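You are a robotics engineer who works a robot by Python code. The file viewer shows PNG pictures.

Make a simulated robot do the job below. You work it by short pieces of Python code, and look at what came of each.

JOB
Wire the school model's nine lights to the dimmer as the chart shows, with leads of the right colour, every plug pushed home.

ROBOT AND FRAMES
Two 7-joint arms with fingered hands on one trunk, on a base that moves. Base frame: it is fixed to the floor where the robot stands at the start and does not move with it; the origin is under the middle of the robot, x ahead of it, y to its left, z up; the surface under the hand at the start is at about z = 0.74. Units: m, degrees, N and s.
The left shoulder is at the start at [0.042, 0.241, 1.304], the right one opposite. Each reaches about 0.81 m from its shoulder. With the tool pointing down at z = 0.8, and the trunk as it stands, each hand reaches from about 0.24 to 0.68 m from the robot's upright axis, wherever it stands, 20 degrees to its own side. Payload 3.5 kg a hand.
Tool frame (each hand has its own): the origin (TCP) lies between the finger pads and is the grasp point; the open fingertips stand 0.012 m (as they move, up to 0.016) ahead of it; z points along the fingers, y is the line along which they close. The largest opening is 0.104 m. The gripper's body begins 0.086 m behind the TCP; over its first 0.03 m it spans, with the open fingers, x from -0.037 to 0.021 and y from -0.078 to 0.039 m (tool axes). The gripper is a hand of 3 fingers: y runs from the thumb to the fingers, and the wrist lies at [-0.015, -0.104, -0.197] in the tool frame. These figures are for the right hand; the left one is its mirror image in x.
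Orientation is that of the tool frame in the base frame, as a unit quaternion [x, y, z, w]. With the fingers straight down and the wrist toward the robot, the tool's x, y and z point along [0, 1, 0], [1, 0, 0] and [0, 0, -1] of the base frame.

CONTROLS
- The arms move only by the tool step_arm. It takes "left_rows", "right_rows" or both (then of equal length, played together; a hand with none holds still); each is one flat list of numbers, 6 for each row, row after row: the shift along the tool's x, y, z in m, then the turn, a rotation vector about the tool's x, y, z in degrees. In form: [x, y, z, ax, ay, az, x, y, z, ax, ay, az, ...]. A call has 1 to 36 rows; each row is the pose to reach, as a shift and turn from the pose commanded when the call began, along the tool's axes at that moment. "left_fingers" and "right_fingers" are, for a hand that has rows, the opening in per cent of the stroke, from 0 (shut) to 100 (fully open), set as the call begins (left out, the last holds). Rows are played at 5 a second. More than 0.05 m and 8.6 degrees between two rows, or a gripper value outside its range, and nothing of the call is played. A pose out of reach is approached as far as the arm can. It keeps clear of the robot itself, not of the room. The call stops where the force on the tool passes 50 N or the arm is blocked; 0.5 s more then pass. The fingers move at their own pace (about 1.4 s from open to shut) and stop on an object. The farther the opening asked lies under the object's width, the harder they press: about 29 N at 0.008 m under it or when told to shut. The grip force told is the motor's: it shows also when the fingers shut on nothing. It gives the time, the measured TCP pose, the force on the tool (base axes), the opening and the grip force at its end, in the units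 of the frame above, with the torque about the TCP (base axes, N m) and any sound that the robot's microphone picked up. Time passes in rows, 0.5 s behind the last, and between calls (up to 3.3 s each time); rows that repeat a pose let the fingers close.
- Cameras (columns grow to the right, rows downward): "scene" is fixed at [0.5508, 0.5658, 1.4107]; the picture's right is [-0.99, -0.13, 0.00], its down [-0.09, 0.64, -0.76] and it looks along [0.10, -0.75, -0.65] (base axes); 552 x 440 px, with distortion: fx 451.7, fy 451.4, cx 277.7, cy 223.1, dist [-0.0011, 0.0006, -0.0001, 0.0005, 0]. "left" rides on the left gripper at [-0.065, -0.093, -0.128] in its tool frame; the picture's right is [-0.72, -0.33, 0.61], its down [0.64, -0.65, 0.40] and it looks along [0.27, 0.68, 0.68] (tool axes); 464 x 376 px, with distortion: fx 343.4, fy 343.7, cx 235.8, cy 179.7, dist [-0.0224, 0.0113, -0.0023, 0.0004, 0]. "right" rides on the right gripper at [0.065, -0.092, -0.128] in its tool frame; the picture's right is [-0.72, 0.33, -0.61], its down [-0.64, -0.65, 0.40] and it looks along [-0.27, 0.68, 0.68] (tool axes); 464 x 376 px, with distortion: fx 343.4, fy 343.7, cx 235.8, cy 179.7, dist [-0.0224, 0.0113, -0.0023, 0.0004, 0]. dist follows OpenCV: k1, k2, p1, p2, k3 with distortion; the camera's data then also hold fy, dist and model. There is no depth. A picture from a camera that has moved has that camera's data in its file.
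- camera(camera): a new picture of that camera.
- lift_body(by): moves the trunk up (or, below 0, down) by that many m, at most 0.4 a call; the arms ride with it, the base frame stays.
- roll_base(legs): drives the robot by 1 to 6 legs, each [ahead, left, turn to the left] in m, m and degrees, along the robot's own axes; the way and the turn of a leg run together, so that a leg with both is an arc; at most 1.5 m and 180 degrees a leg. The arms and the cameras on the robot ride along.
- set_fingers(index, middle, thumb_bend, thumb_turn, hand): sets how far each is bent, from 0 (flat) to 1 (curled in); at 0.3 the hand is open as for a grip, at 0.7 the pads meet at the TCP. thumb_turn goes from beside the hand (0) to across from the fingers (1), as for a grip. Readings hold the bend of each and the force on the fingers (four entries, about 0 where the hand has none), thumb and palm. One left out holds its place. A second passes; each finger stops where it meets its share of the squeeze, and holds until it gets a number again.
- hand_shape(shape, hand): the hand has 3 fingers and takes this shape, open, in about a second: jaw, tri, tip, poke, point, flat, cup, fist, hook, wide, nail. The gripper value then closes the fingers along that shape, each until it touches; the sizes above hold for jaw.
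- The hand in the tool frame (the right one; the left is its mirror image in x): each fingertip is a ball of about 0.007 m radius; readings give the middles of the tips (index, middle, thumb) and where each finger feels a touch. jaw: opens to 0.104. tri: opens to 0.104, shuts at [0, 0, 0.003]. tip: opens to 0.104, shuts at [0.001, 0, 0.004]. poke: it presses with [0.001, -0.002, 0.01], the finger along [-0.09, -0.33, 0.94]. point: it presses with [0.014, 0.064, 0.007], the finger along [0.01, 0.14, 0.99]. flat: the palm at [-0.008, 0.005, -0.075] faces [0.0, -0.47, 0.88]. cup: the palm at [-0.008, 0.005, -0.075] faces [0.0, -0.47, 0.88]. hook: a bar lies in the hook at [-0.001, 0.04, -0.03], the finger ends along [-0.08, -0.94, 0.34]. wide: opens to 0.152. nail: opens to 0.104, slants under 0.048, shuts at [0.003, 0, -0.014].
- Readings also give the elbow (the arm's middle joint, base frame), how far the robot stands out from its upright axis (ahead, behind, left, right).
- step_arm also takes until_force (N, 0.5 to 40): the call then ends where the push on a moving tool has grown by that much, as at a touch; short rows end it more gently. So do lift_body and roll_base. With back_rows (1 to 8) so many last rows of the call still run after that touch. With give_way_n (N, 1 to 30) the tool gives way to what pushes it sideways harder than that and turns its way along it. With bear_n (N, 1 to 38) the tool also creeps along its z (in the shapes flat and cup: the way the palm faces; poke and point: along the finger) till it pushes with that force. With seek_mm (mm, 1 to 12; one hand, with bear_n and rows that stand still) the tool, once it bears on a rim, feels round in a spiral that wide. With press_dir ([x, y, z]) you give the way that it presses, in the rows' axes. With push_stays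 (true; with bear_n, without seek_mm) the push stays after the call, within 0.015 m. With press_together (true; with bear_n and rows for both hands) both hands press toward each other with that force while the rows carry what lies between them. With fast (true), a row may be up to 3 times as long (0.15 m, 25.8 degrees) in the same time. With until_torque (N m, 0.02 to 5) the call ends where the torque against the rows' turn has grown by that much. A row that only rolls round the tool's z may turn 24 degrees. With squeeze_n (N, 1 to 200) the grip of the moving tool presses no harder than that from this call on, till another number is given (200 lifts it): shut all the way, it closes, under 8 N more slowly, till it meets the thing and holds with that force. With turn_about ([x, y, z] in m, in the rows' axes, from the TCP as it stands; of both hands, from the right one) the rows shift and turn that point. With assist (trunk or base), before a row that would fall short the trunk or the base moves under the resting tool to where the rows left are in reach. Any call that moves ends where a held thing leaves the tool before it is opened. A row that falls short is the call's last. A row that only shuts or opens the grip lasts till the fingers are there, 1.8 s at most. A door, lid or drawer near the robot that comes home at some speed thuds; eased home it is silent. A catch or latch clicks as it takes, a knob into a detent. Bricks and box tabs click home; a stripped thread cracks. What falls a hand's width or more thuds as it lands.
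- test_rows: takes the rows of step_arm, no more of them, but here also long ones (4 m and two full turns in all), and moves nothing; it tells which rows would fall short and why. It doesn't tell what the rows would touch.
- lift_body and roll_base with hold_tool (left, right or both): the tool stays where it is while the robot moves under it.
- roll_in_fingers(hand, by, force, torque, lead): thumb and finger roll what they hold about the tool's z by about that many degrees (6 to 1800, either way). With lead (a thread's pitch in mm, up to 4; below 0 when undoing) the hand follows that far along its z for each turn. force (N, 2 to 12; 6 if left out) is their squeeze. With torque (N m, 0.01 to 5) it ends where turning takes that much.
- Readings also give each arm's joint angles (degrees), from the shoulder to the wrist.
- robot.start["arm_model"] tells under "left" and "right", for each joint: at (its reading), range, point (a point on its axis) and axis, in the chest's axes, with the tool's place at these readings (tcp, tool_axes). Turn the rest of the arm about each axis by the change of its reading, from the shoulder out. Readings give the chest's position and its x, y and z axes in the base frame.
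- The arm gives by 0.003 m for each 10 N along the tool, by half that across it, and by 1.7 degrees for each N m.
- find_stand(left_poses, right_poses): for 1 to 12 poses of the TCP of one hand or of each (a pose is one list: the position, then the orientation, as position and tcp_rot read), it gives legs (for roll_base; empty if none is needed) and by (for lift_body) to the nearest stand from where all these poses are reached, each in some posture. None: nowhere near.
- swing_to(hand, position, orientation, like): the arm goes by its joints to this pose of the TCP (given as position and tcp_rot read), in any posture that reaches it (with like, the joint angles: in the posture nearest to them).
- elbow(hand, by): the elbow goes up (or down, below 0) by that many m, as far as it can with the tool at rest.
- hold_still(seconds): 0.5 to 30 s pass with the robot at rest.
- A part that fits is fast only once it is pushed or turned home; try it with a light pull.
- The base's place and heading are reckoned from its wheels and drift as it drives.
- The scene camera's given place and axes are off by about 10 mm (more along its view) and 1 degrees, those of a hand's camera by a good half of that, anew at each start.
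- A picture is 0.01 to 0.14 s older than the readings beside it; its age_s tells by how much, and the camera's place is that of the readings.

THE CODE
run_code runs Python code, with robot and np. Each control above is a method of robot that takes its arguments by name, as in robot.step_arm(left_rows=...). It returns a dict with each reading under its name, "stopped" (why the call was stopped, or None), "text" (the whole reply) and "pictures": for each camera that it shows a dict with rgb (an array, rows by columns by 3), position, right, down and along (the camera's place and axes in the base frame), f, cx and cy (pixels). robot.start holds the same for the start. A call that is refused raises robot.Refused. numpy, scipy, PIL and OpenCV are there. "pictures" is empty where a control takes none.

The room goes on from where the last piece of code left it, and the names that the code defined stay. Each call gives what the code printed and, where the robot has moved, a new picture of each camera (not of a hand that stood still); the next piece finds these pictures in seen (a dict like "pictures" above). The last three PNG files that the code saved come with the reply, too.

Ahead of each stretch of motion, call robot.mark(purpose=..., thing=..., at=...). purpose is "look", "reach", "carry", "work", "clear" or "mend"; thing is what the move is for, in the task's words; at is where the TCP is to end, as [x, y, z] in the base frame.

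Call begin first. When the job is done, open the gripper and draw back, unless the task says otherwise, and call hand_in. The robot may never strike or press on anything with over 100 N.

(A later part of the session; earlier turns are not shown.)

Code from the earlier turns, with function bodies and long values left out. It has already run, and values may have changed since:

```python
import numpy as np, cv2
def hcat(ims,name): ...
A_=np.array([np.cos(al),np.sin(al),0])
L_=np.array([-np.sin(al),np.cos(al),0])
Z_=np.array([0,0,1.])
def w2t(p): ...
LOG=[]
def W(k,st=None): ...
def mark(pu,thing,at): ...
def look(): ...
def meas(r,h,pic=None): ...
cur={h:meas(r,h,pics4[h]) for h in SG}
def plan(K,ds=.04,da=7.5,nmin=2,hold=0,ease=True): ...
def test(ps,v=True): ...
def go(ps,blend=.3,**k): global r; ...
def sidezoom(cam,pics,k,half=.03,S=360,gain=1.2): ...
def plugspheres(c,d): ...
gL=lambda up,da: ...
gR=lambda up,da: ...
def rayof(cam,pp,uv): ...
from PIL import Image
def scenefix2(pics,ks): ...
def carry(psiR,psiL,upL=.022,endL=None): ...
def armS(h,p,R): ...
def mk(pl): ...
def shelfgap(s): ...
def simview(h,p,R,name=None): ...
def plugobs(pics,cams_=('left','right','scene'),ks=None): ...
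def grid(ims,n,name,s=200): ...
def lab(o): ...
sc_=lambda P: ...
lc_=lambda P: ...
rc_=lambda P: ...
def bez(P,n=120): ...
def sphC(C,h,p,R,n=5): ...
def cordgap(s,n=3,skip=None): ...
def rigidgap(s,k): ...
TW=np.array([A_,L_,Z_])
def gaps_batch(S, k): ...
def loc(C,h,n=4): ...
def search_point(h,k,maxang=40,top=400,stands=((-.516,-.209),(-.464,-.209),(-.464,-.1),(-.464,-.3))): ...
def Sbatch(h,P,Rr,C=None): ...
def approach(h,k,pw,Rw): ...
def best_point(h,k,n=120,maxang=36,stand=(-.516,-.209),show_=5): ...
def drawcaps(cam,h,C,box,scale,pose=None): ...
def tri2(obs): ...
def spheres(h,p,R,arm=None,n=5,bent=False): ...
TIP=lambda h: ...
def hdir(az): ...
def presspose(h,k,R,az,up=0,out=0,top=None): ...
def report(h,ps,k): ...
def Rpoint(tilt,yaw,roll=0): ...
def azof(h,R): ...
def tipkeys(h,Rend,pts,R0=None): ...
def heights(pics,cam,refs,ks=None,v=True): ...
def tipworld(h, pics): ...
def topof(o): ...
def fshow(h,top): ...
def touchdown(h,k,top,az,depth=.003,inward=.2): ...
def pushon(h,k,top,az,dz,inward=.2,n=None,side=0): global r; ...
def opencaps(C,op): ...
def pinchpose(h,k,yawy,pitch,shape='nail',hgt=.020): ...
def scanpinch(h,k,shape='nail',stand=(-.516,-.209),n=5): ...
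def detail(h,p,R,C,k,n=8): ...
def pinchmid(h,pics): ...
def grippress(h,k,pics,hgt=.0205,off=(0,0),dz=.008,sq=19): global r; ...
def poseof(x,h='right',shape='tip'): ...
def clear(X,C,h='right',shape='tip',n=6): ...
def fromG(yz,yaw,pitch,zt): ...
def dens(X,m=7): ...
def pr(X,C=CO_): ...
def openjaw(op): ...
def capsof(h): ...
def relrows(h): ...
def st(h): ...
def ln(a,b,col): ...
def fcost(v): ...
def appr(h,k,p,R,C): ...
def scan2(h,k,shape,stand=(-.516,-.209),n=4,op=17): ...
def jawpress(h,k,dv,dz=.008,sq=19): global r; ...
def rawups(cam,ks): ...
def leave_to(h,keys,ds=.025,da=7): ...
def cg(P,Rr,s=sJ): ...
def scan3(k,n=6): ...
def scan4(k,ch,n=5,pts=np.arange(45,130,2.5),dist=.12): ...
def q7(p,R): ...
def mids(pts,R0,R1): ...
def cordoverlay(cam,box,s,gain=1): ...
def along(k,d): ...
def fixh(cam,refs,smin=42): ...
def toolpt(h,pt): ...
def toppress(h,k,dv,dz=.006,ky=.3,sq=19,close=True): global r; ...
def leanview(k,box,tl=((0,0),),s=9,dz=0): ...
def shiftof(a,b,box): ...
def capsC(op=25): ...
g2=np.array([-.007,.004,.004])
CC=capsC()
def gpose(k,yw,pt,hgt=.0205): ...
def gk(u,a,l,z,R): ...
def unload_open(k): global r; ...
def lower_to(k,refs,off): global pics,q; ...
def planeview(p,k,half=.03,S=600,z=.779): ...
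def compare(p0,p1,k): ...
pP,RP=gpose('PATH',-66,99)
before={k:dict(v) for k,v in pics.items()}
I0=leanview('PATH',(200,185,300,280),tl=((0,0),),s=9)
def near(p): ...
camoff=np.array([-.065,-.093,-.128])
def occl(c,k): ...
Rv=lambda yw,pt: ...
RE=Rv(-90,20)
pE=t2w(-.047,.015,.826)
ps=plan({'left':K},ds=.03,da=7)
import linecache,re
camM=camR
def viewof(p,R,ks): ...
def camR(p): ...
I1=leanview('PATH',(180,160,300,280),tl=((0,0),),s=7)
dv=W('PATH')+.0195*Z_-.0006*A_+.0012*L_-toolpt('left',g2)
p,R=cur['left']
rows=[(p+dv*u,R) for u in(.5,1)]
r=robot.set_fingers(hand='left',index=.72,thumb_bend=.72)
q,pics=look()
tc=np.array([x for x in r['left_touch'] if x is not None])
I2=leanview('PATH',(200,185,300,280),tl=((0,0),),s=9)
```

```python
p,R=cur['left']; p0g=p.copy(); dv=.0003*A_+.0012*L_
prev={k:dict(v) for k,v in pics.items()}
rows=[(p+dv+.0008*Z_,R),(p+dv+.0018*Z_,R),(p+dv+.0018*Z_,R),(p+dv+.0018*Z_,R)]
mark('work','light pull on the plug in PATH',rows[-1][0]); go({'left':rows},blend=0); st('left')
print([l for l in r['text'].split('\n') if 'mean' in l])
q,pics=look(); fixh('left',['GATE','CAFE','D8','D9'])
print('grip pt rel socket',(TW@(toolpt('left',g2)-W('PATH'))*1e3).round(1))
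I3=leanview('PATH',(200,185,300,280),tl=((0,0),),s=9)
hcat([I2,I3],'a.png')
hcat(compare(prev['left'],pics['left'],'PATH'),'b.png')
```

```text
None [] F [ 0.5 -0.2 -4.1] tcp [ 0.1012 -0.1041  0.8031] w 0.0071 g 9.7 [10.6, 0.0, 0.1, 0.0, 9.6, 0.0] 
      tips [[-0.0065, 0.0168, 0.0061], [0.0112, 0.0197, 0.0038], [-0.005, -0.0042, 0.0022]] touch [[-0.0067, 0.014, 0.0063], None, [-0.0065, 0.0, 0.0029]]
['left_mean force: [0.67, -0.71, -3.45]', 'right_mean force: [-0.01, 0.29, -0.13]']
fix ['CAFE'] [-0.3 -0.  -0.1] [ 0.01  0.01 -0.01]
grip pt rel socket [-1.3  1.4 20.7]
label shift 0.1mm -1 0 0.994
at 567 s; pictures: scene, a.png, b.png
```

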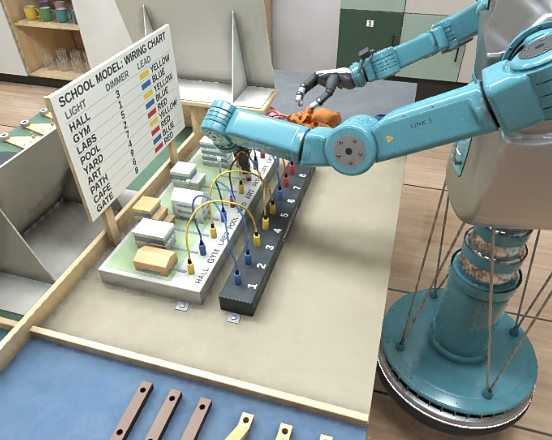

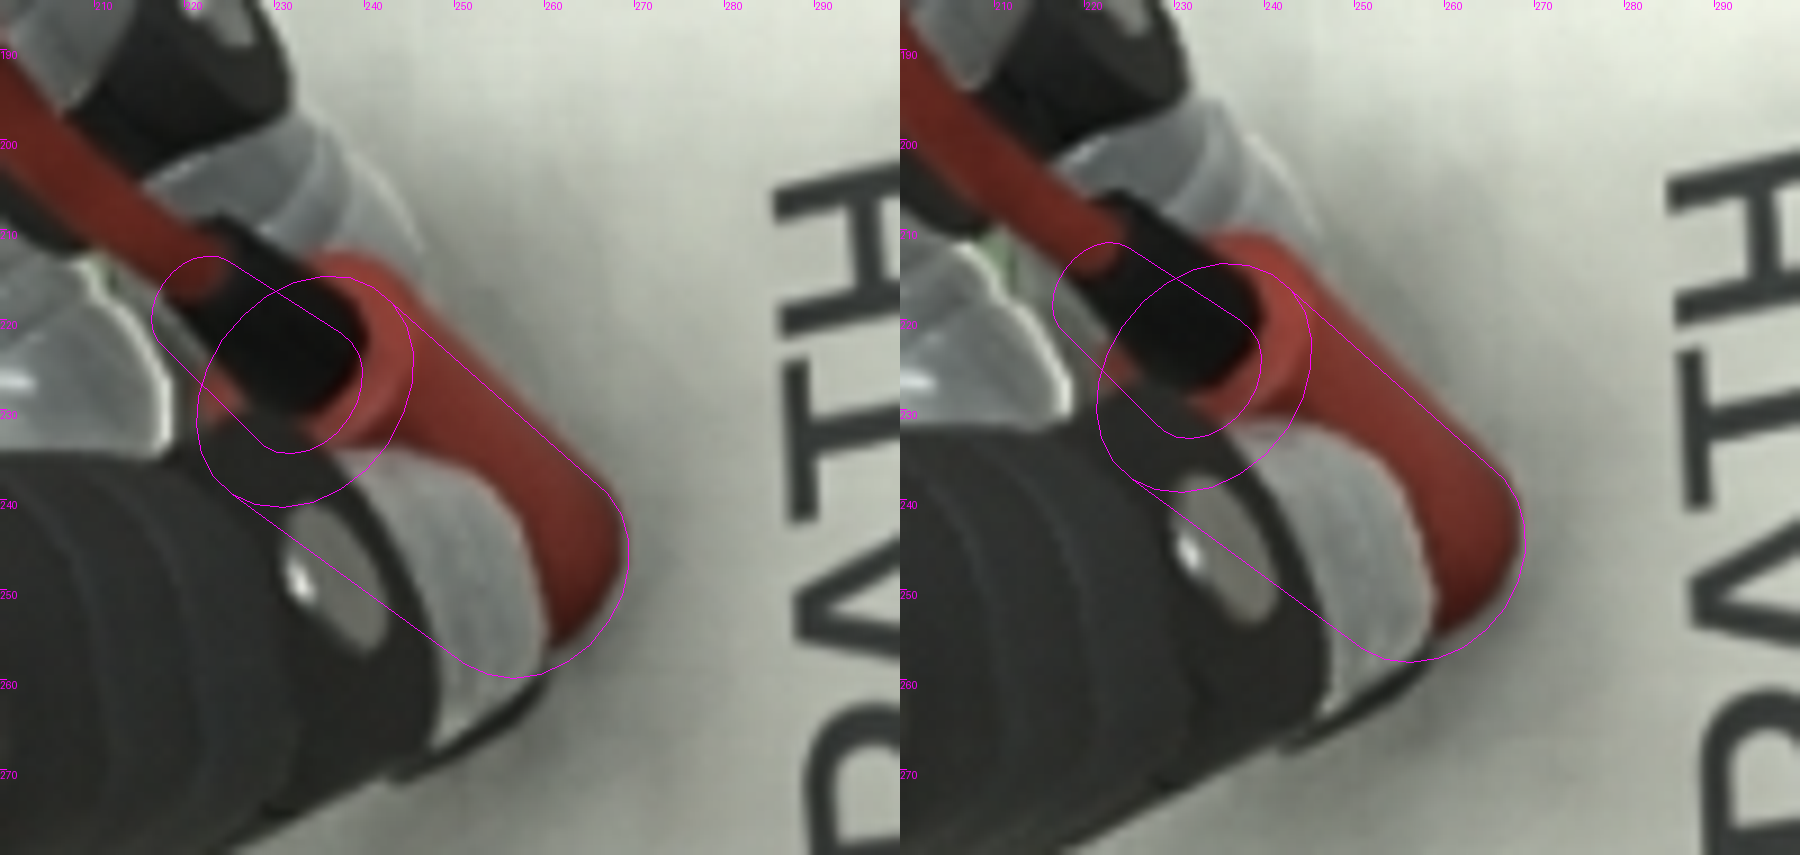

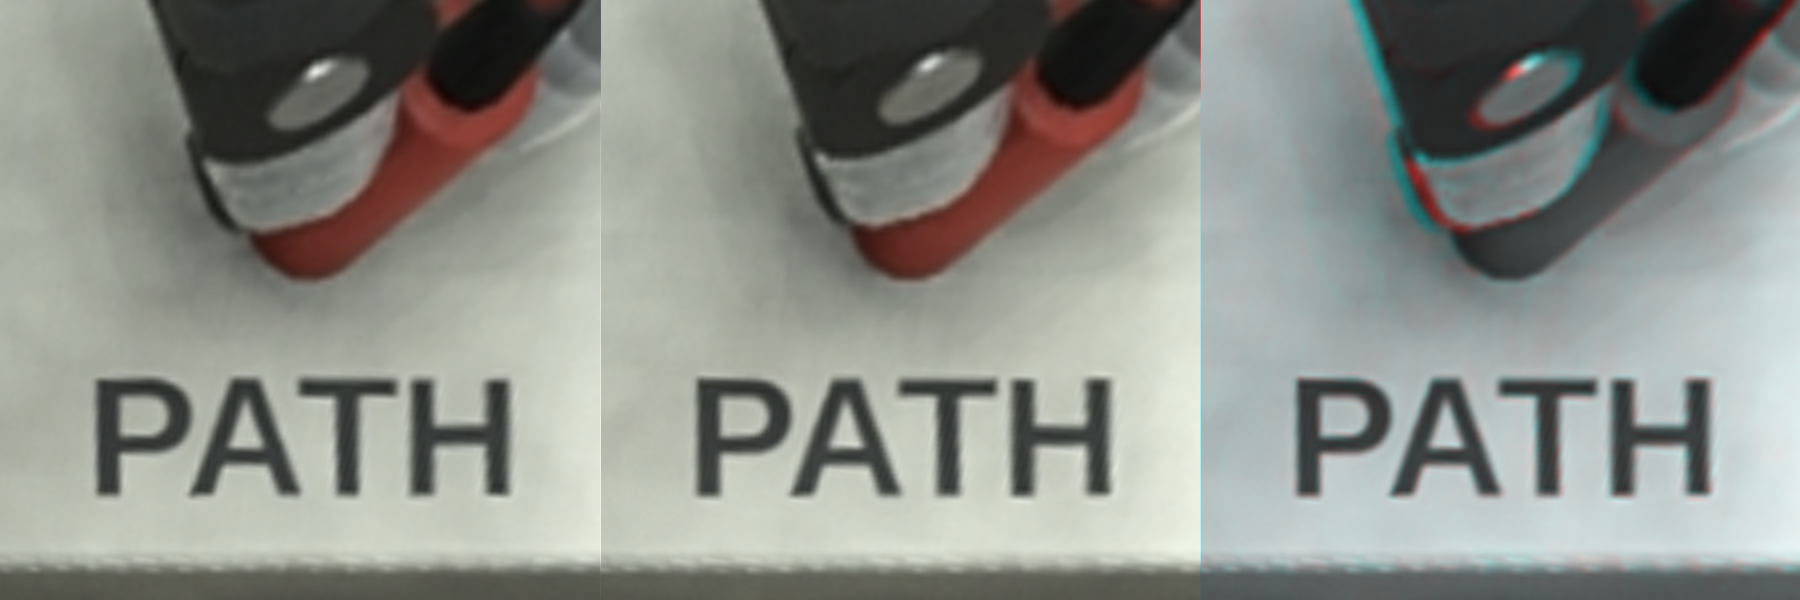

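```python
p,R=cur['left']
rows=[(p0g+.0003*A_+.0028*L_-.0005*Z_,R),(p0g+.0002*A_+.0044*L_-.0025*Z_,R),(p0g+.0001*A_+.0056*L_-.0045*Z_,R),(p0g+.0001*A_+.0060*L_-.0055*Z_,R)]
mark('work','press the plug in PATH fully home, upright',rows[-1][0]); go({'left':rows},blend=0); st('left')
q,pics=look(); fixh('left',['GATE','CAFE','D8','D9'])
print('grip pt rel socket',(TW@(toolpt('left',g2)-W('PATH'))*1e3).round(1))
I3=leanview('PATH',(200,185,300,280),tl=((0,0),),s=9)
hcat([I2,I3],'a.png')
hcat(compare(prev['left'],pics['left'],'PATH'),'b.png')
```

```text
!! off by left [-1.3055 -2.8627  6.5586]
   None [] F [-0.  -2.8  5.2] tcp [ 0.1015 -0.1017  0.802 ] w 0.007 g 11.0 [12.1, 0.0, 0.1, 0.0, 9.9, 0.0] 
      tips [[-0.007, 0.0201, 0.0056], [0.0112, 0.0197, 0.0038], [-0.0051, -0.0029, 0.0016]] touch [[-0.0088, 0.0135, 0.0047], None, [-0.006, 0.0026, 0.002]]
fix ['GATE', 'CAFE'] [-0.9  0.8 -1.2] [ 0.07  0.04 -0.03]
grip pt rel socket [-1.   4.3 18.6]
label shift 0.1mm 0 0 0.995
at 568 s; pictures: scene, a.png, b.png
```

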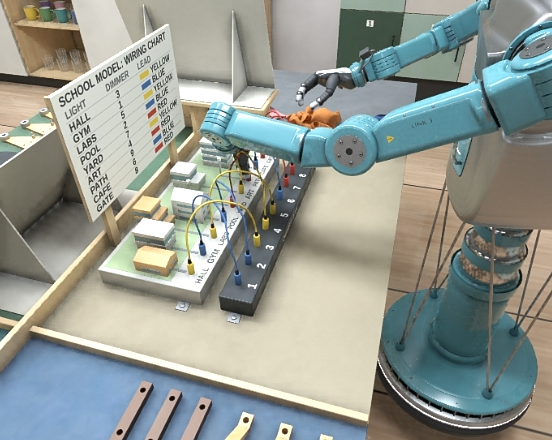

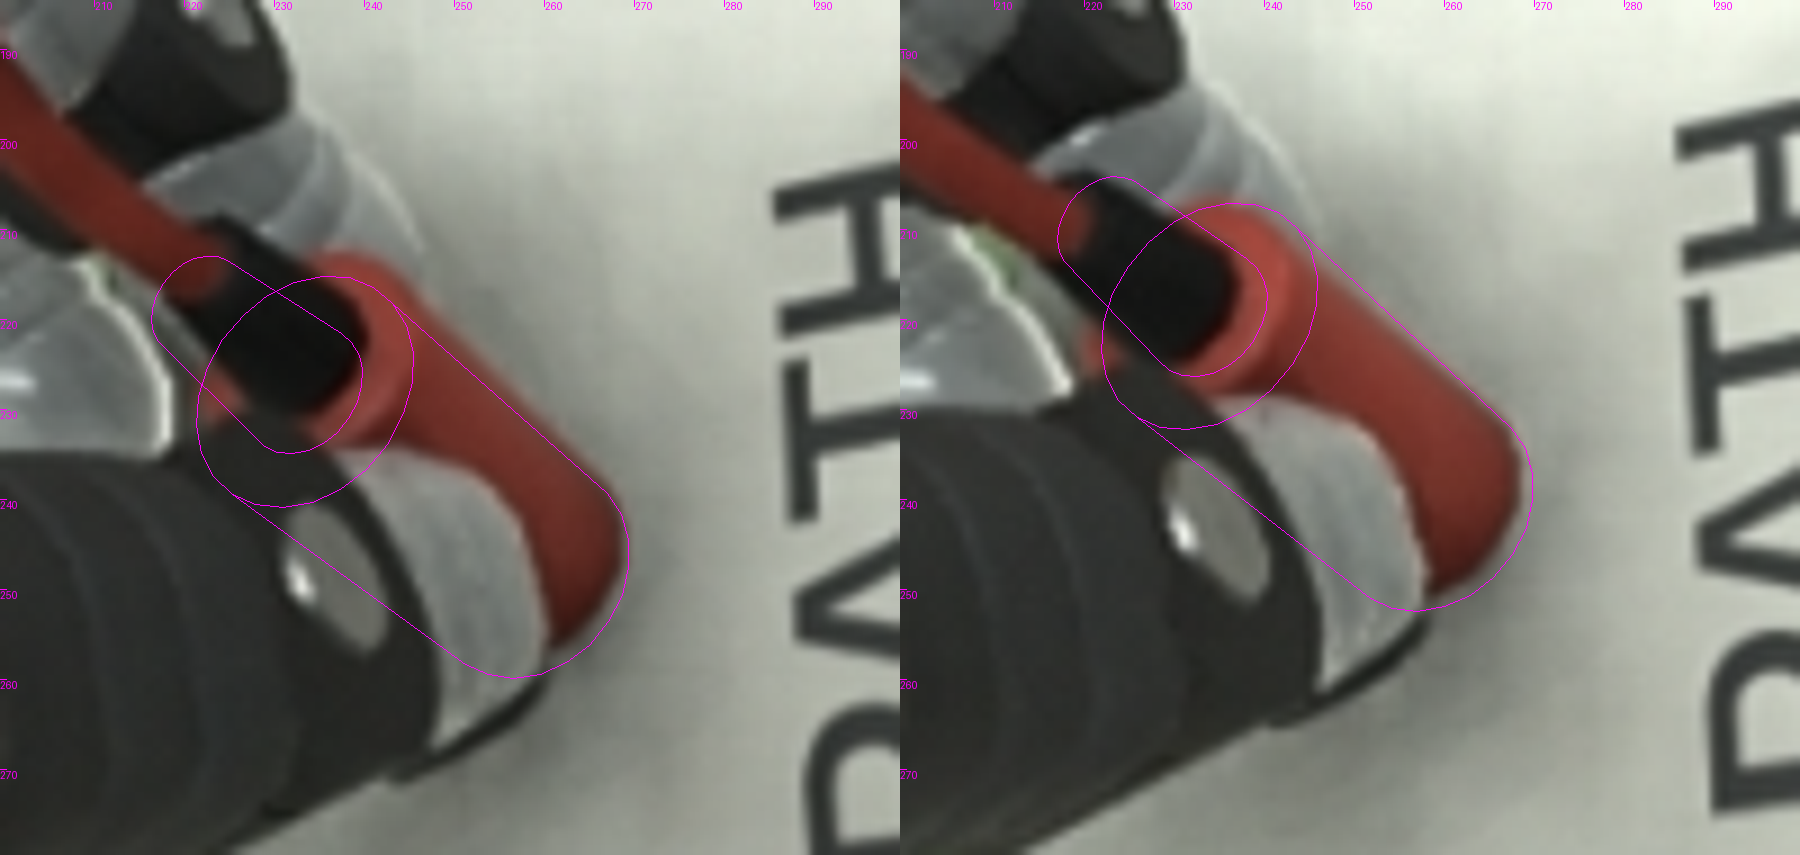

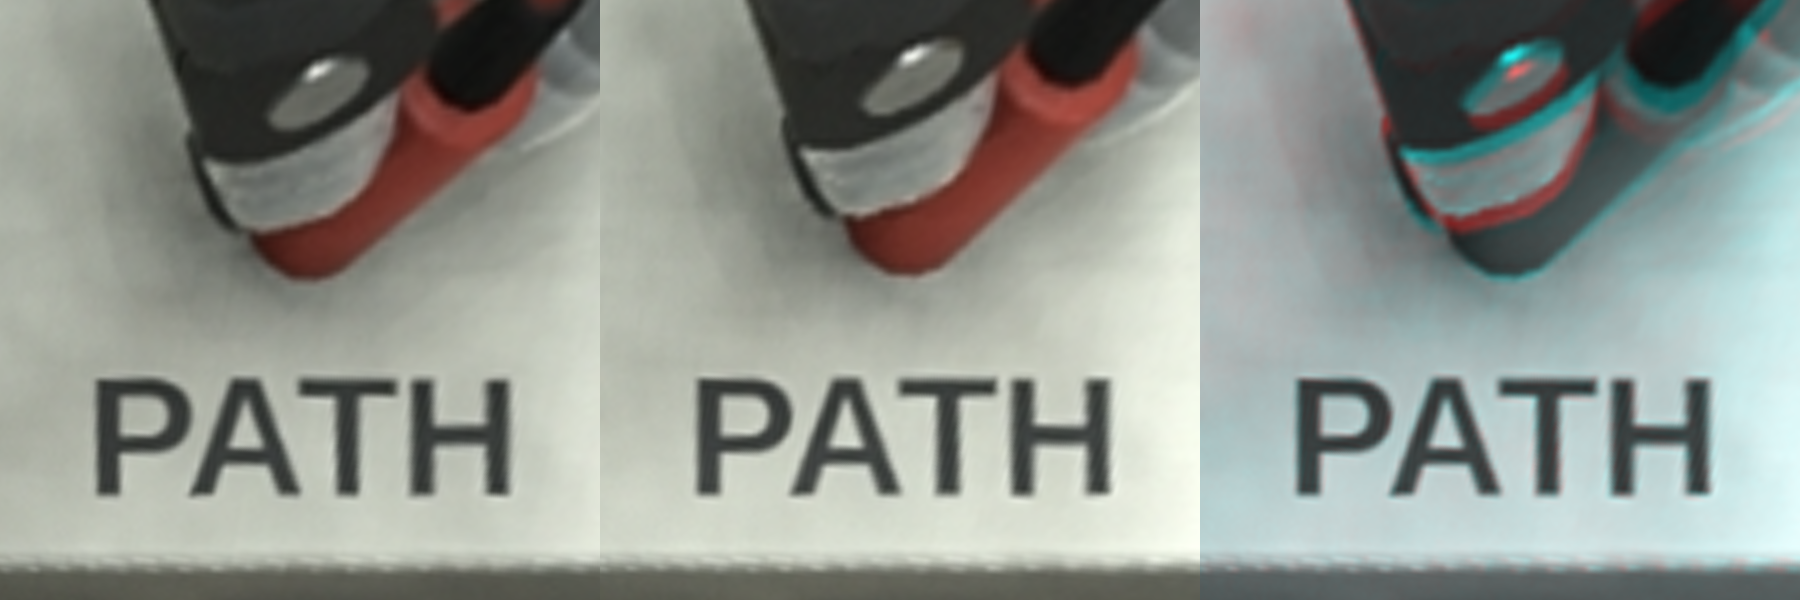

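```python
p,R=cur['left']; dv=-.0012*A_+.0013*L_-.0042*Z_
rows=[(p+dv*u,R) for u in(.35,.7,1)]
mark('work','press the plug in PATH fully home, upright',rows[-1][0]); go({'left':rows},blend=0); st('left')
q,pics=look(); fixh('left',['GATE','CAFE','D8','D9'])
print('grip pt rel socket',(TW@(toolpt('left',g2)-W('PATH'))*1e3).round(1))
I4=leanview('PATH',(200,185,300,280),tl=((0,0),),s=9)
hcat([I3,I4],'a.png')
hcat(compare(prev['left'],pics['left'],'PATH'),'b.png')
```

```text
!! off by left [-0.0469 -2.8713  8.9477]
   None [] F [ 1.6 -2.5 10.1] tcp [ 0.1016 -0.1003  0.8002] w 0.007 g 11.2 [13.2, 0.1, 0.0, 0.0, 10.3, 0.0] 
      tips [[-0.007, 0.0201, 0.0056], [0.0112, 0.0197, 0.0038], [-0.006, -0.0022, 0.0018]] touch [[-0.0076, 0.0147, 0.0057], None, [-0.0075, 0.0032, 0.0021]]
fix ['GATE', 'CAFE'] [-0.9  0.1 -0.2] [ 0.01  0.03 -0.04]
grip pt rel socket [-1.1  5.1 17.6]
label shift 0.1mm 0 -1 0.994
at 569 s; pictures: scene, a.png, b.png
```

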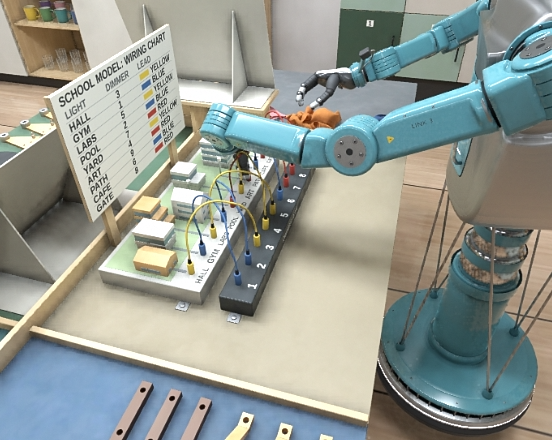

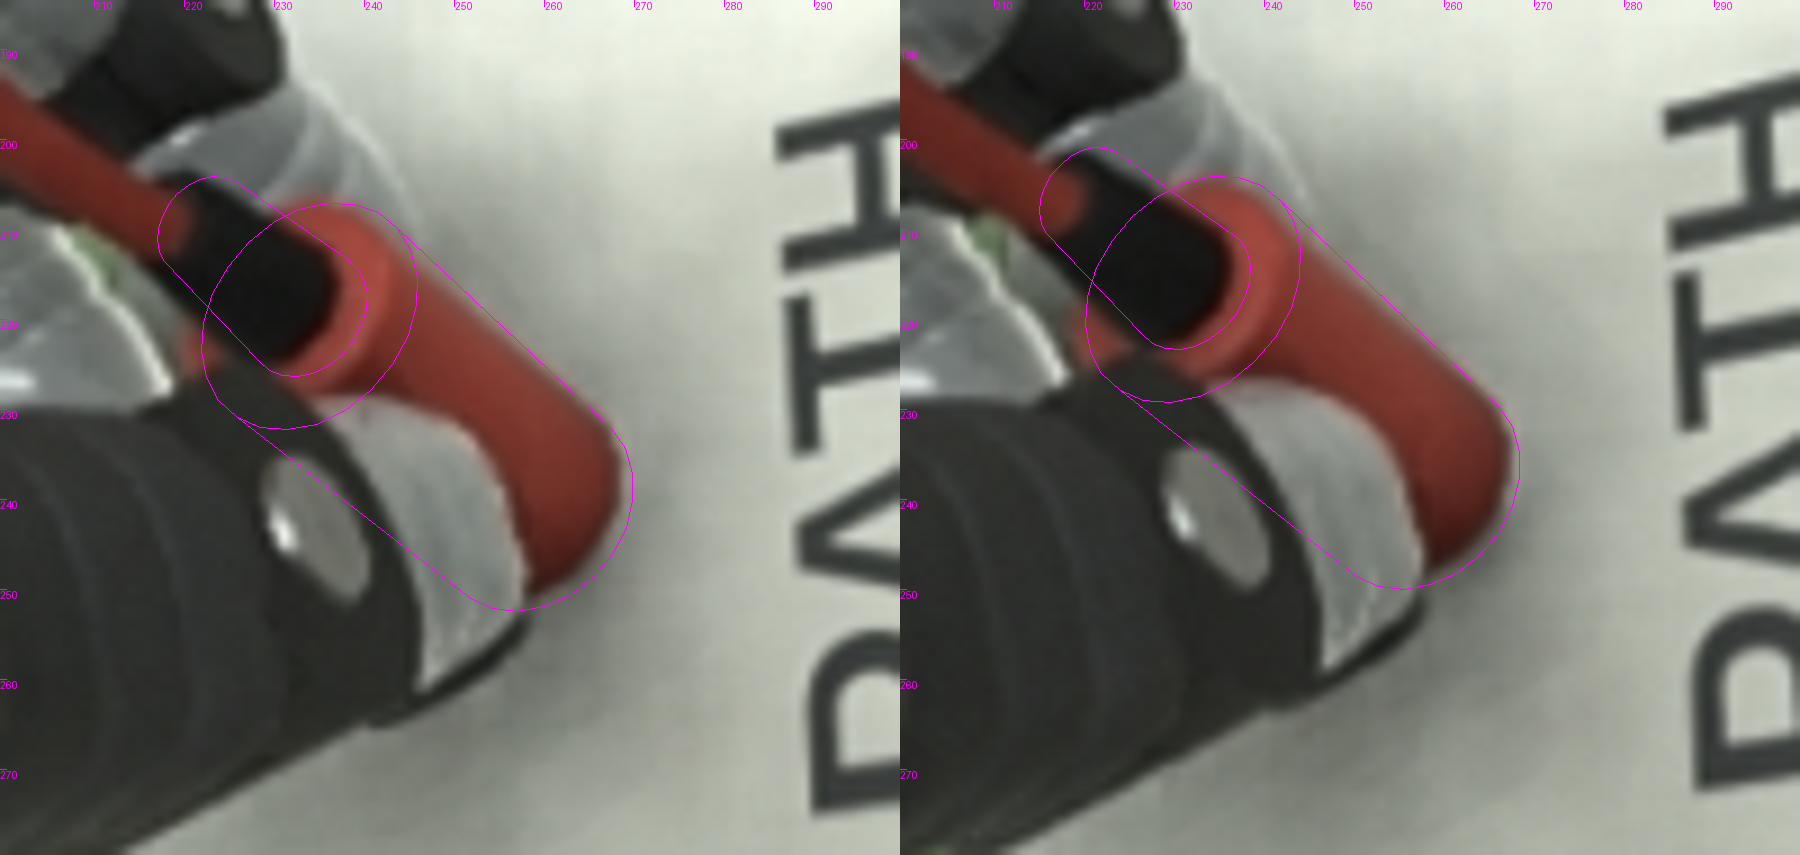

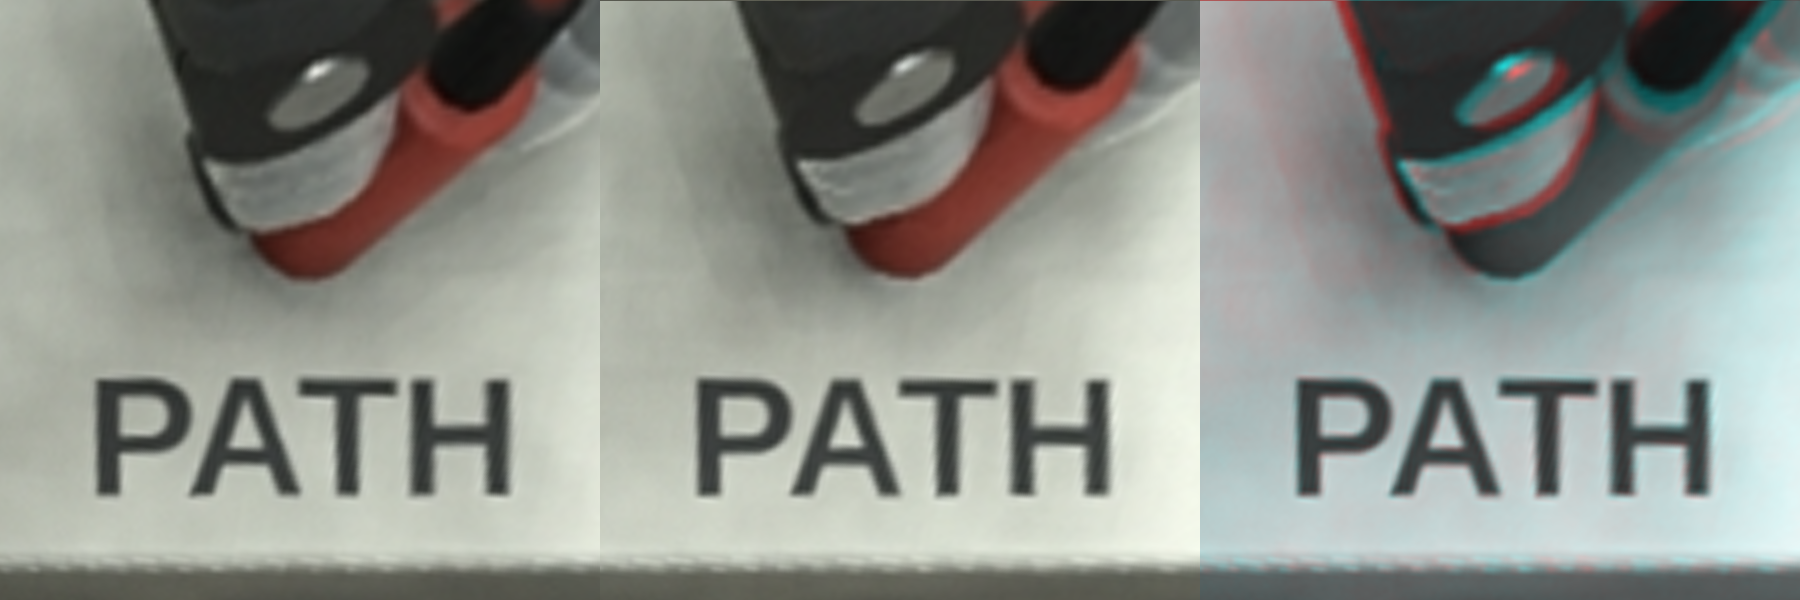

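```python
p,R=cur['left']; pm=meas(r,'left')[0]; p1=pm-.0012*Z_-.0016*L_+.0006*A_
mark('clear','let go of the plug in PATH',p1); go({'left':[(p+(p1-p)*.6,R),(p1,R)]},blend=0); st('left')
r=robot.set_fingers(hand='left',index=.585,thumb_bend=.6); LOG.append(r); st('left')
q,pics=look(); fixh('left',['GATE','CAFE','D8','D9'])
for o in plugobs(pics,('left',),['PATH','CAFE','GATE','ART','D9','D8']):
    k=o['k']; b=o['c']+.0131*o['d']-W(k); print(k,round(o['sc']),'top',(TW@(topof(o)-W(k))*1e3).round(1),'base up',round((b@o['e2'])/o['e2'][2]*1e3,1),'d',(TW@o['d']).round(3))
I1=leanview('PATH',(200,185,300,280),tl=((0,0),),s=9)
hcat([I0,I1],'a.png')
hcat(compare(before['left'],pics['left'],'PATH'),'b.png')
```

```text
None [] F [-0.2  1.5  1.6] tcp [ 0.101  -0.1015  0.8013] w 0.007 g 11.1 [10.5, 0.0, 0.0, 0.1, 11.4, 0.0] 
      tips [[-0.007, 0.0201, 0.0056], [0.0112, 0.0197, 0.0038], [-0.0061, -0.0033, 0.0017]] touch [[-0.0084, 0.0146, 0.0061], None, [-0.0072, 0.0011, 0.0019]]
   None [] F [-0.6  0.2  0.3] tcp [ 0.1008 -0.1019  0.8004] w 0.0305 g 0.0 [0.1, 0.0, 0.0, 0.0, 0.0, 0.1] 
      tips [[-0.0057, 0.0225, 0.0045], [0.0112, 0.0197, 0.0038], [-0.0063, -0.0221, 0.0034]] touch None
fix ['GATE', 'CAFE'] [-0.2  0.1 -0.9] [ 0.07  0.01 -0.02]
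PATH 54 top [-1.  -0.5 27.3] base up 0.2 d [ 0.017  0.037 -0.999]
CAFE 60 top [ 0.1  0.4 25.9] base up -0.5 d [-0.008 -0.008 -1.   ]
GATE 51 top [ 0.1 -0.3 26.5] base up 0.4 d [ 0.001  0.003 -1.   ]
ART 28 top [-1.7 -0.1 27.1] base up -0.2 d [ 0.041  0.008 -0.999]
D8 37 top [ 1.2  0.1 27.1] base up -0.2 d [-0.027  0.035 -0.999]
label shift 0.1mm -2 0 0.992
at 570 s; pictures: scene, left, a.png, b.png
```

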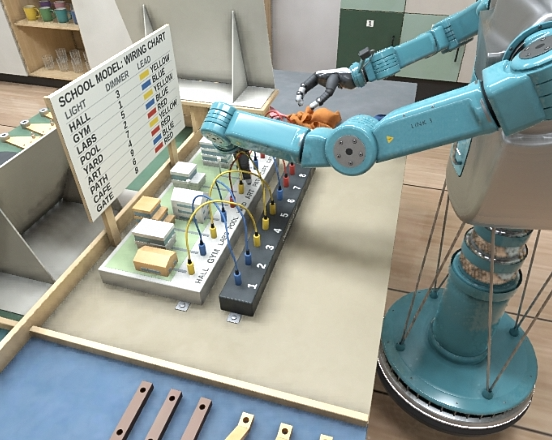

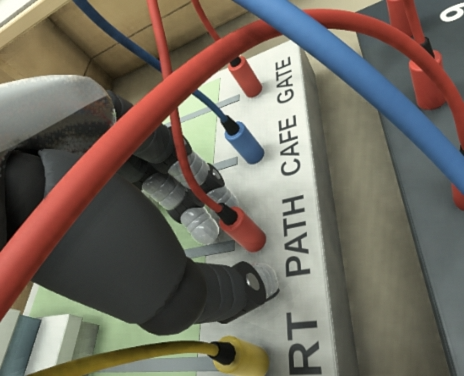

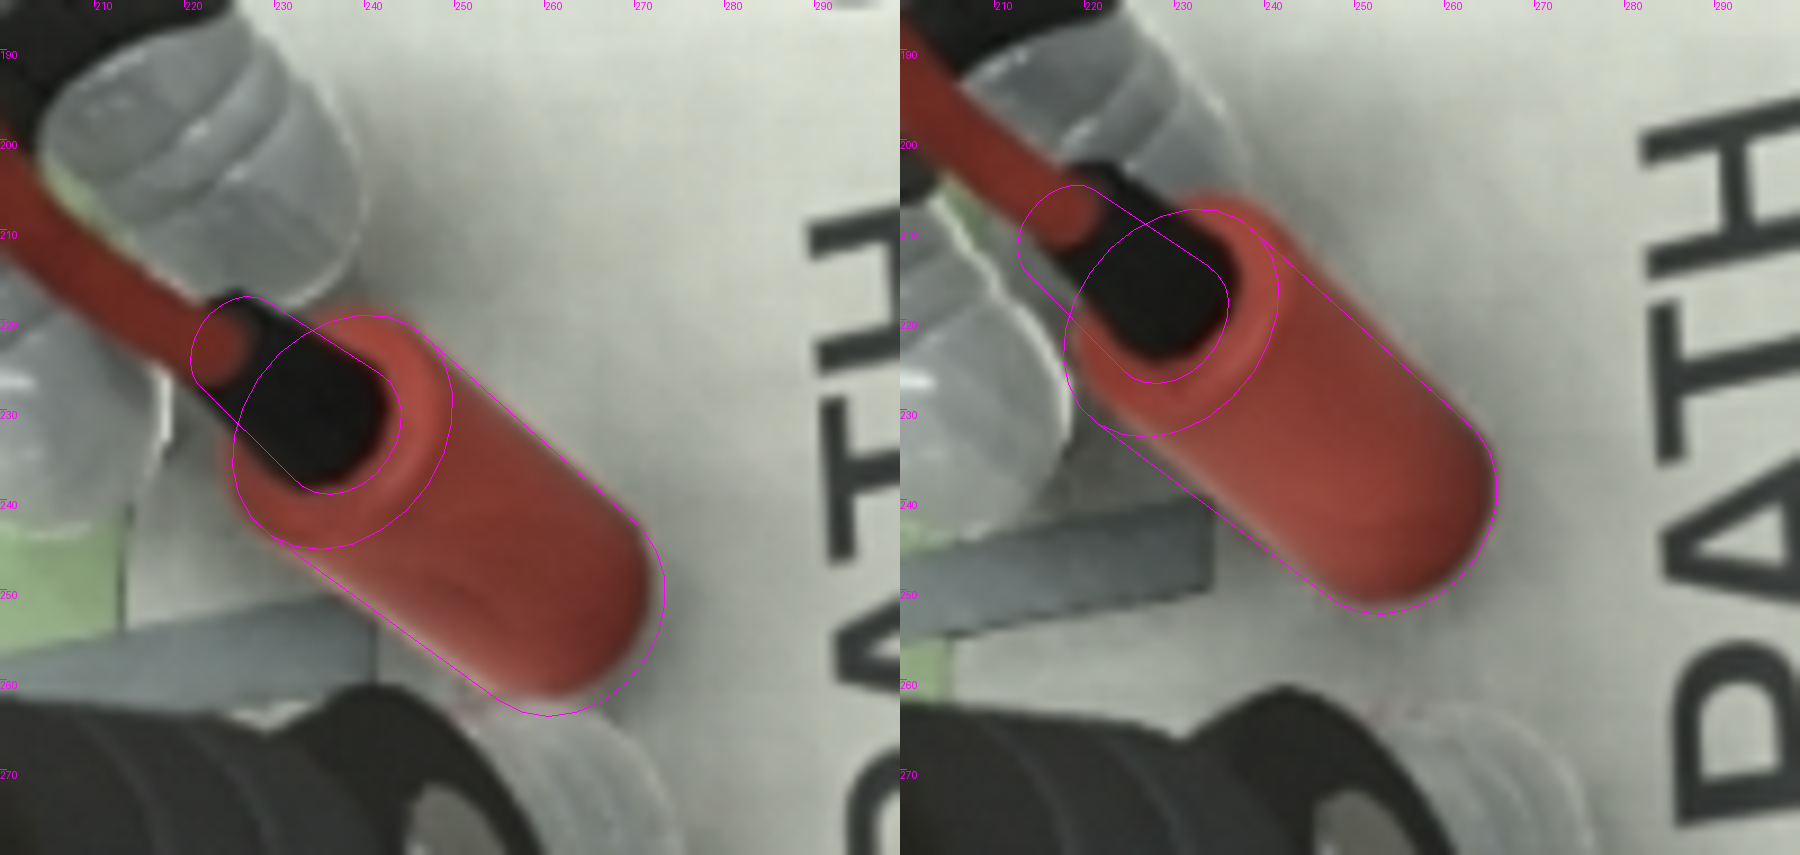

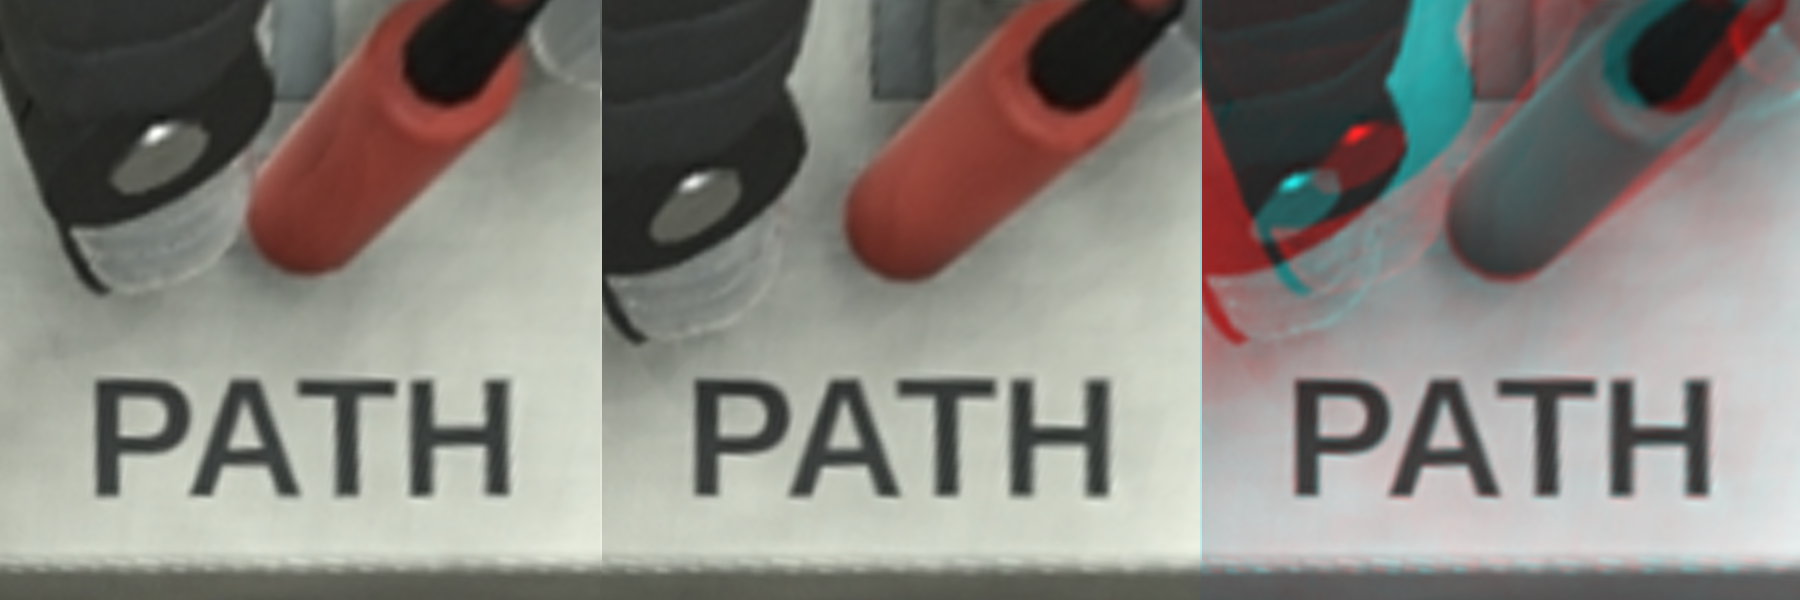

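```python
if np.linalg.norm(cur['left'][0]-meas(r,'left')[0])>.002: cur['left']=meas(r,'left')
K=[gk(.07,.0985,-.1108,.816,RP),gk(.19,.110,-.109,.872,RP),gk(.30,.112,-.10,.925,Rv(-67,95)),gk(.43,.08,-.075,.964,Rv(-72,80)),gk(.62,0.0,-.03,.958,Rv(-80,55)),gk(.8,-.045,.003,.90,Rv(-87,32)),(1,pE,RE)]
ps=plan({'left':K},ds=.03,da=7)
ok=test(ps)
print([detail('left',p,R,CC,'none')[0] for p,R in ps['left']])
if ok:
    mark('clear','draw the left hand back from the plugs, and see them from the front',pE)
    go(ps); st('left')
    q,pics=look()
    Image.fromarray(np.asarray(pics['left']['rgb'])).resize((1392,1128),Image.BICUBIC).save('a.png')
```

```text
26 rows: every row is in reach
[(-0.0001, 'cART', 8), (0.0017, 'cART', 8), (0.0038, 'cART', 8), (0.0064, 'cART', 8), (0.0108, 'cPATH', 0), (0.0159, 'cPATH', 0), (0.018, 'cCAFE', 1), (0.0228, 'cCAFE', 0), (0.0305, 'cCAFE', 0), (0.0388, 'cCAFE', 0), (0.0459, 'cCAFE', 0), (0.0463, 'cCAFE', 0), (0.0429, 'cART', 6), (0.0441, 'cART', 6), (0.0493, 'cART', 6), (0.0539, 'cART', 6), (0.0556, 'cART', 6), (0.0559, 'cART', 6), (0.0542, 'cART', 6), (0.0499, 'cART', 6), (0.0464, 'cART', 6), (0.0434, 'cLABS', 5), (0.0389, 'cLABS', 5), (0.0357, 'cLABS', 5), (0.0334, 'cLABS', 5), (0.0321, 'cLABS', 5)]
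   None [] F [-0.2  0.1 -0.7] tcp [-0.0467  0.0144  0.8286] w 0.0296 g 0.0 [0.0, 0.0, 0.1, 0.0, 0.1, 0.0] 
      tips [[-0.0057, 0.0225, 0.0045], [0.0112, 0.0197, 0.0038], [-0.0063, -0.0221, 0.0034]] touch None
at 576 s; pictures: scene, left, a.png
```

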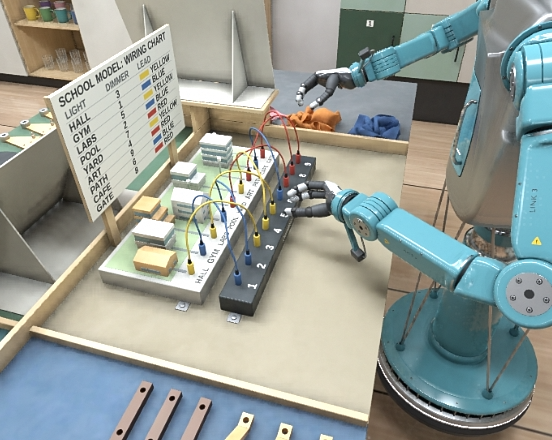

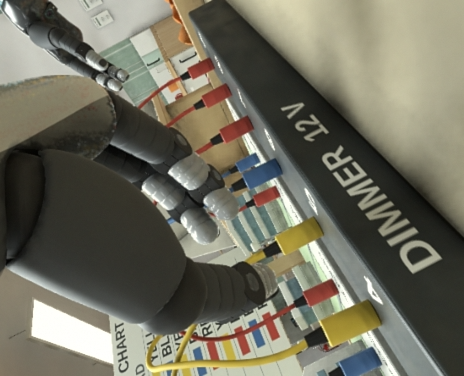

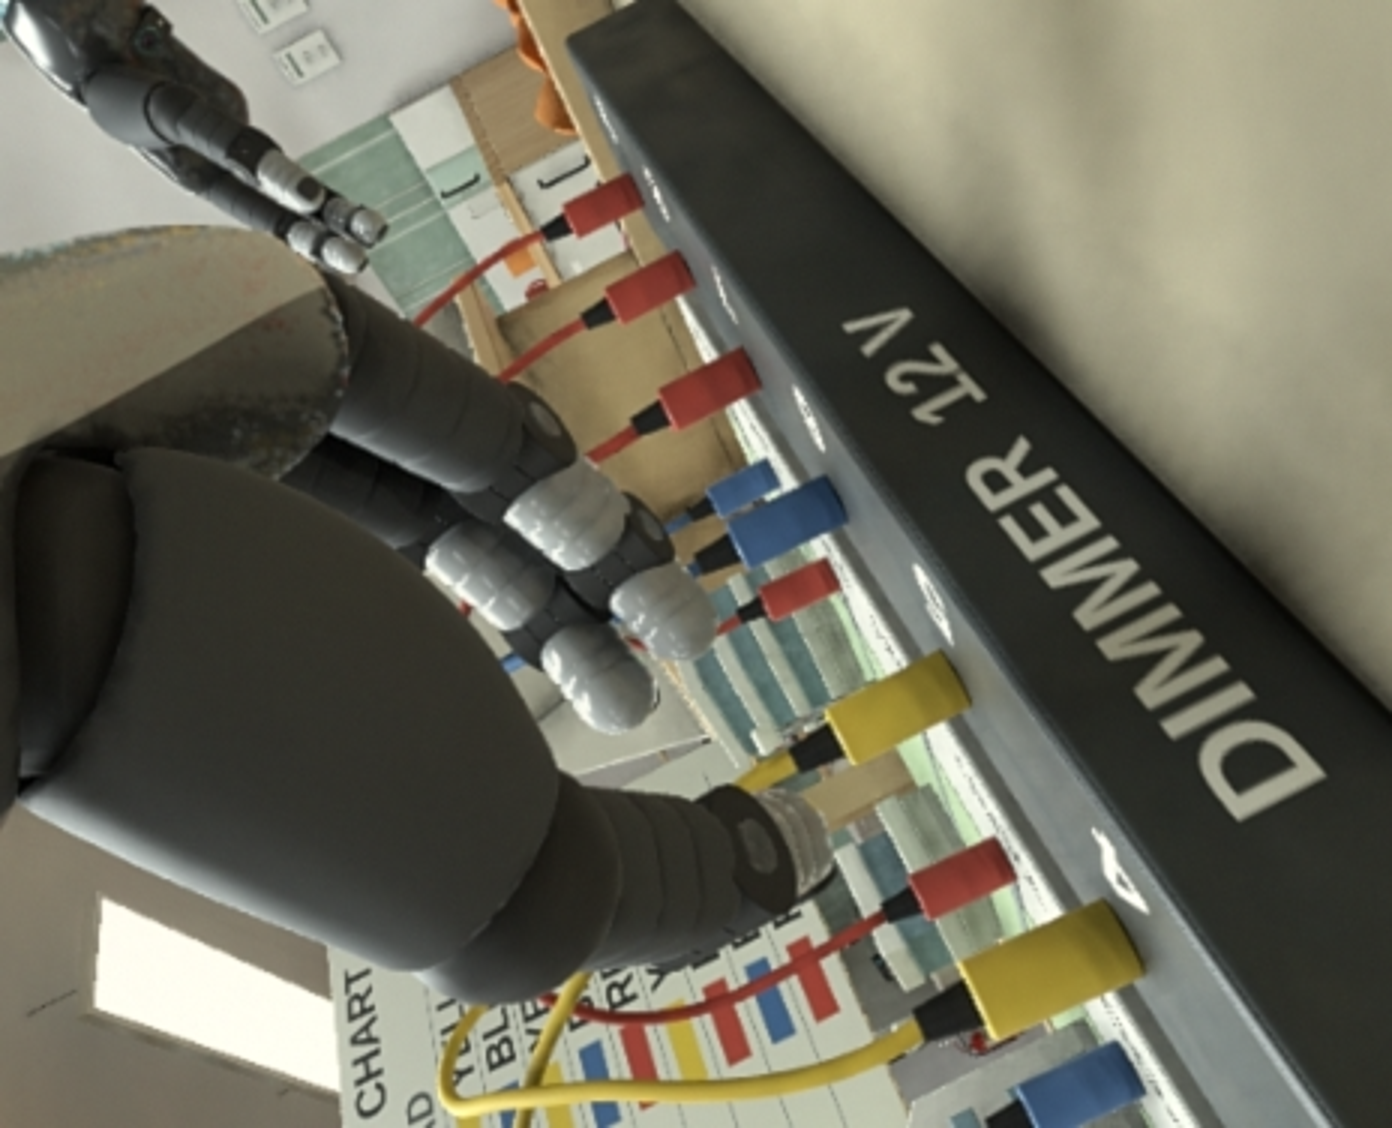

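```python
ks=['D9','D8','D7','D6','D5','D4','CAFE','PATH','YARD','POOL']
O=rawups('left',ks)
O=heights(pics,'left',['D9','D7','D4','CAFE','D5','POOL'],ks)
hcat([sidezoom('left',pics,k,S=420,gain=1.1) for k in['POOL','YARD','PATH','CAFE','D4','D5']],'a.png')
hcat([sidezoom('left',pics,k,S=420,gain=1.3) for k in['D6','D7','D8','D9']],'b.png')
```

```text
Traceback (most recent call last):
  File "code293", line 4, in heights
    fx=viewfix(cam,pics[cam],ob); O=plugobs(pics,(cam,),ks); print(cam,'fix',(fx[:3]*1e3).round(1),np.degrees(fx[3:]).round(2),list(ob))
  File "code28", line 7, in viewfix
    s=least_squares(f,np.zeros(6),x_scale=.001,loss='soft_l1',f_scale=2); p['fix']=s.x; return s.x
  File "code28", line 6, in <lambda>
    f=lambda e:np.r_[((proj(p,Xw,Rot.from_rotvec(e[3:]).as_matrix()@R,cc_+e[:3])-uv)/.3).ravel(),e[:3]/.001,e[3:]/.002]
                       ~~~~^^^^^^^^^^^^^^^^^^^^^^^^^^^^^^^^^^^^^^^^^^^^^^^^^^^^^
  File "code2", line 12, in proj
    Y=(np.atleast_2d(X)-c)@R
       ~~~~~~~~~~~~~~~~^~
ValueError: operands could not be broadcast together with shapes (1,0) (3,)
at 576 s; pictures: none, as the robot has not moved
```

```python
pics['left'].pop('fix',None)
hcat([sidezoom('left',pics,k,S=420,gain=1.1) for k in['POOL','YARD','PATH','CAFE','D4','D5']],'a.png')
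hcat([sidezoom('left',pics,k,S=420,gain=1.3) for k in['D6','D7','D8','D9']],'b.png')
```

```text
at 576 s; pictures: a.png, b.png
```

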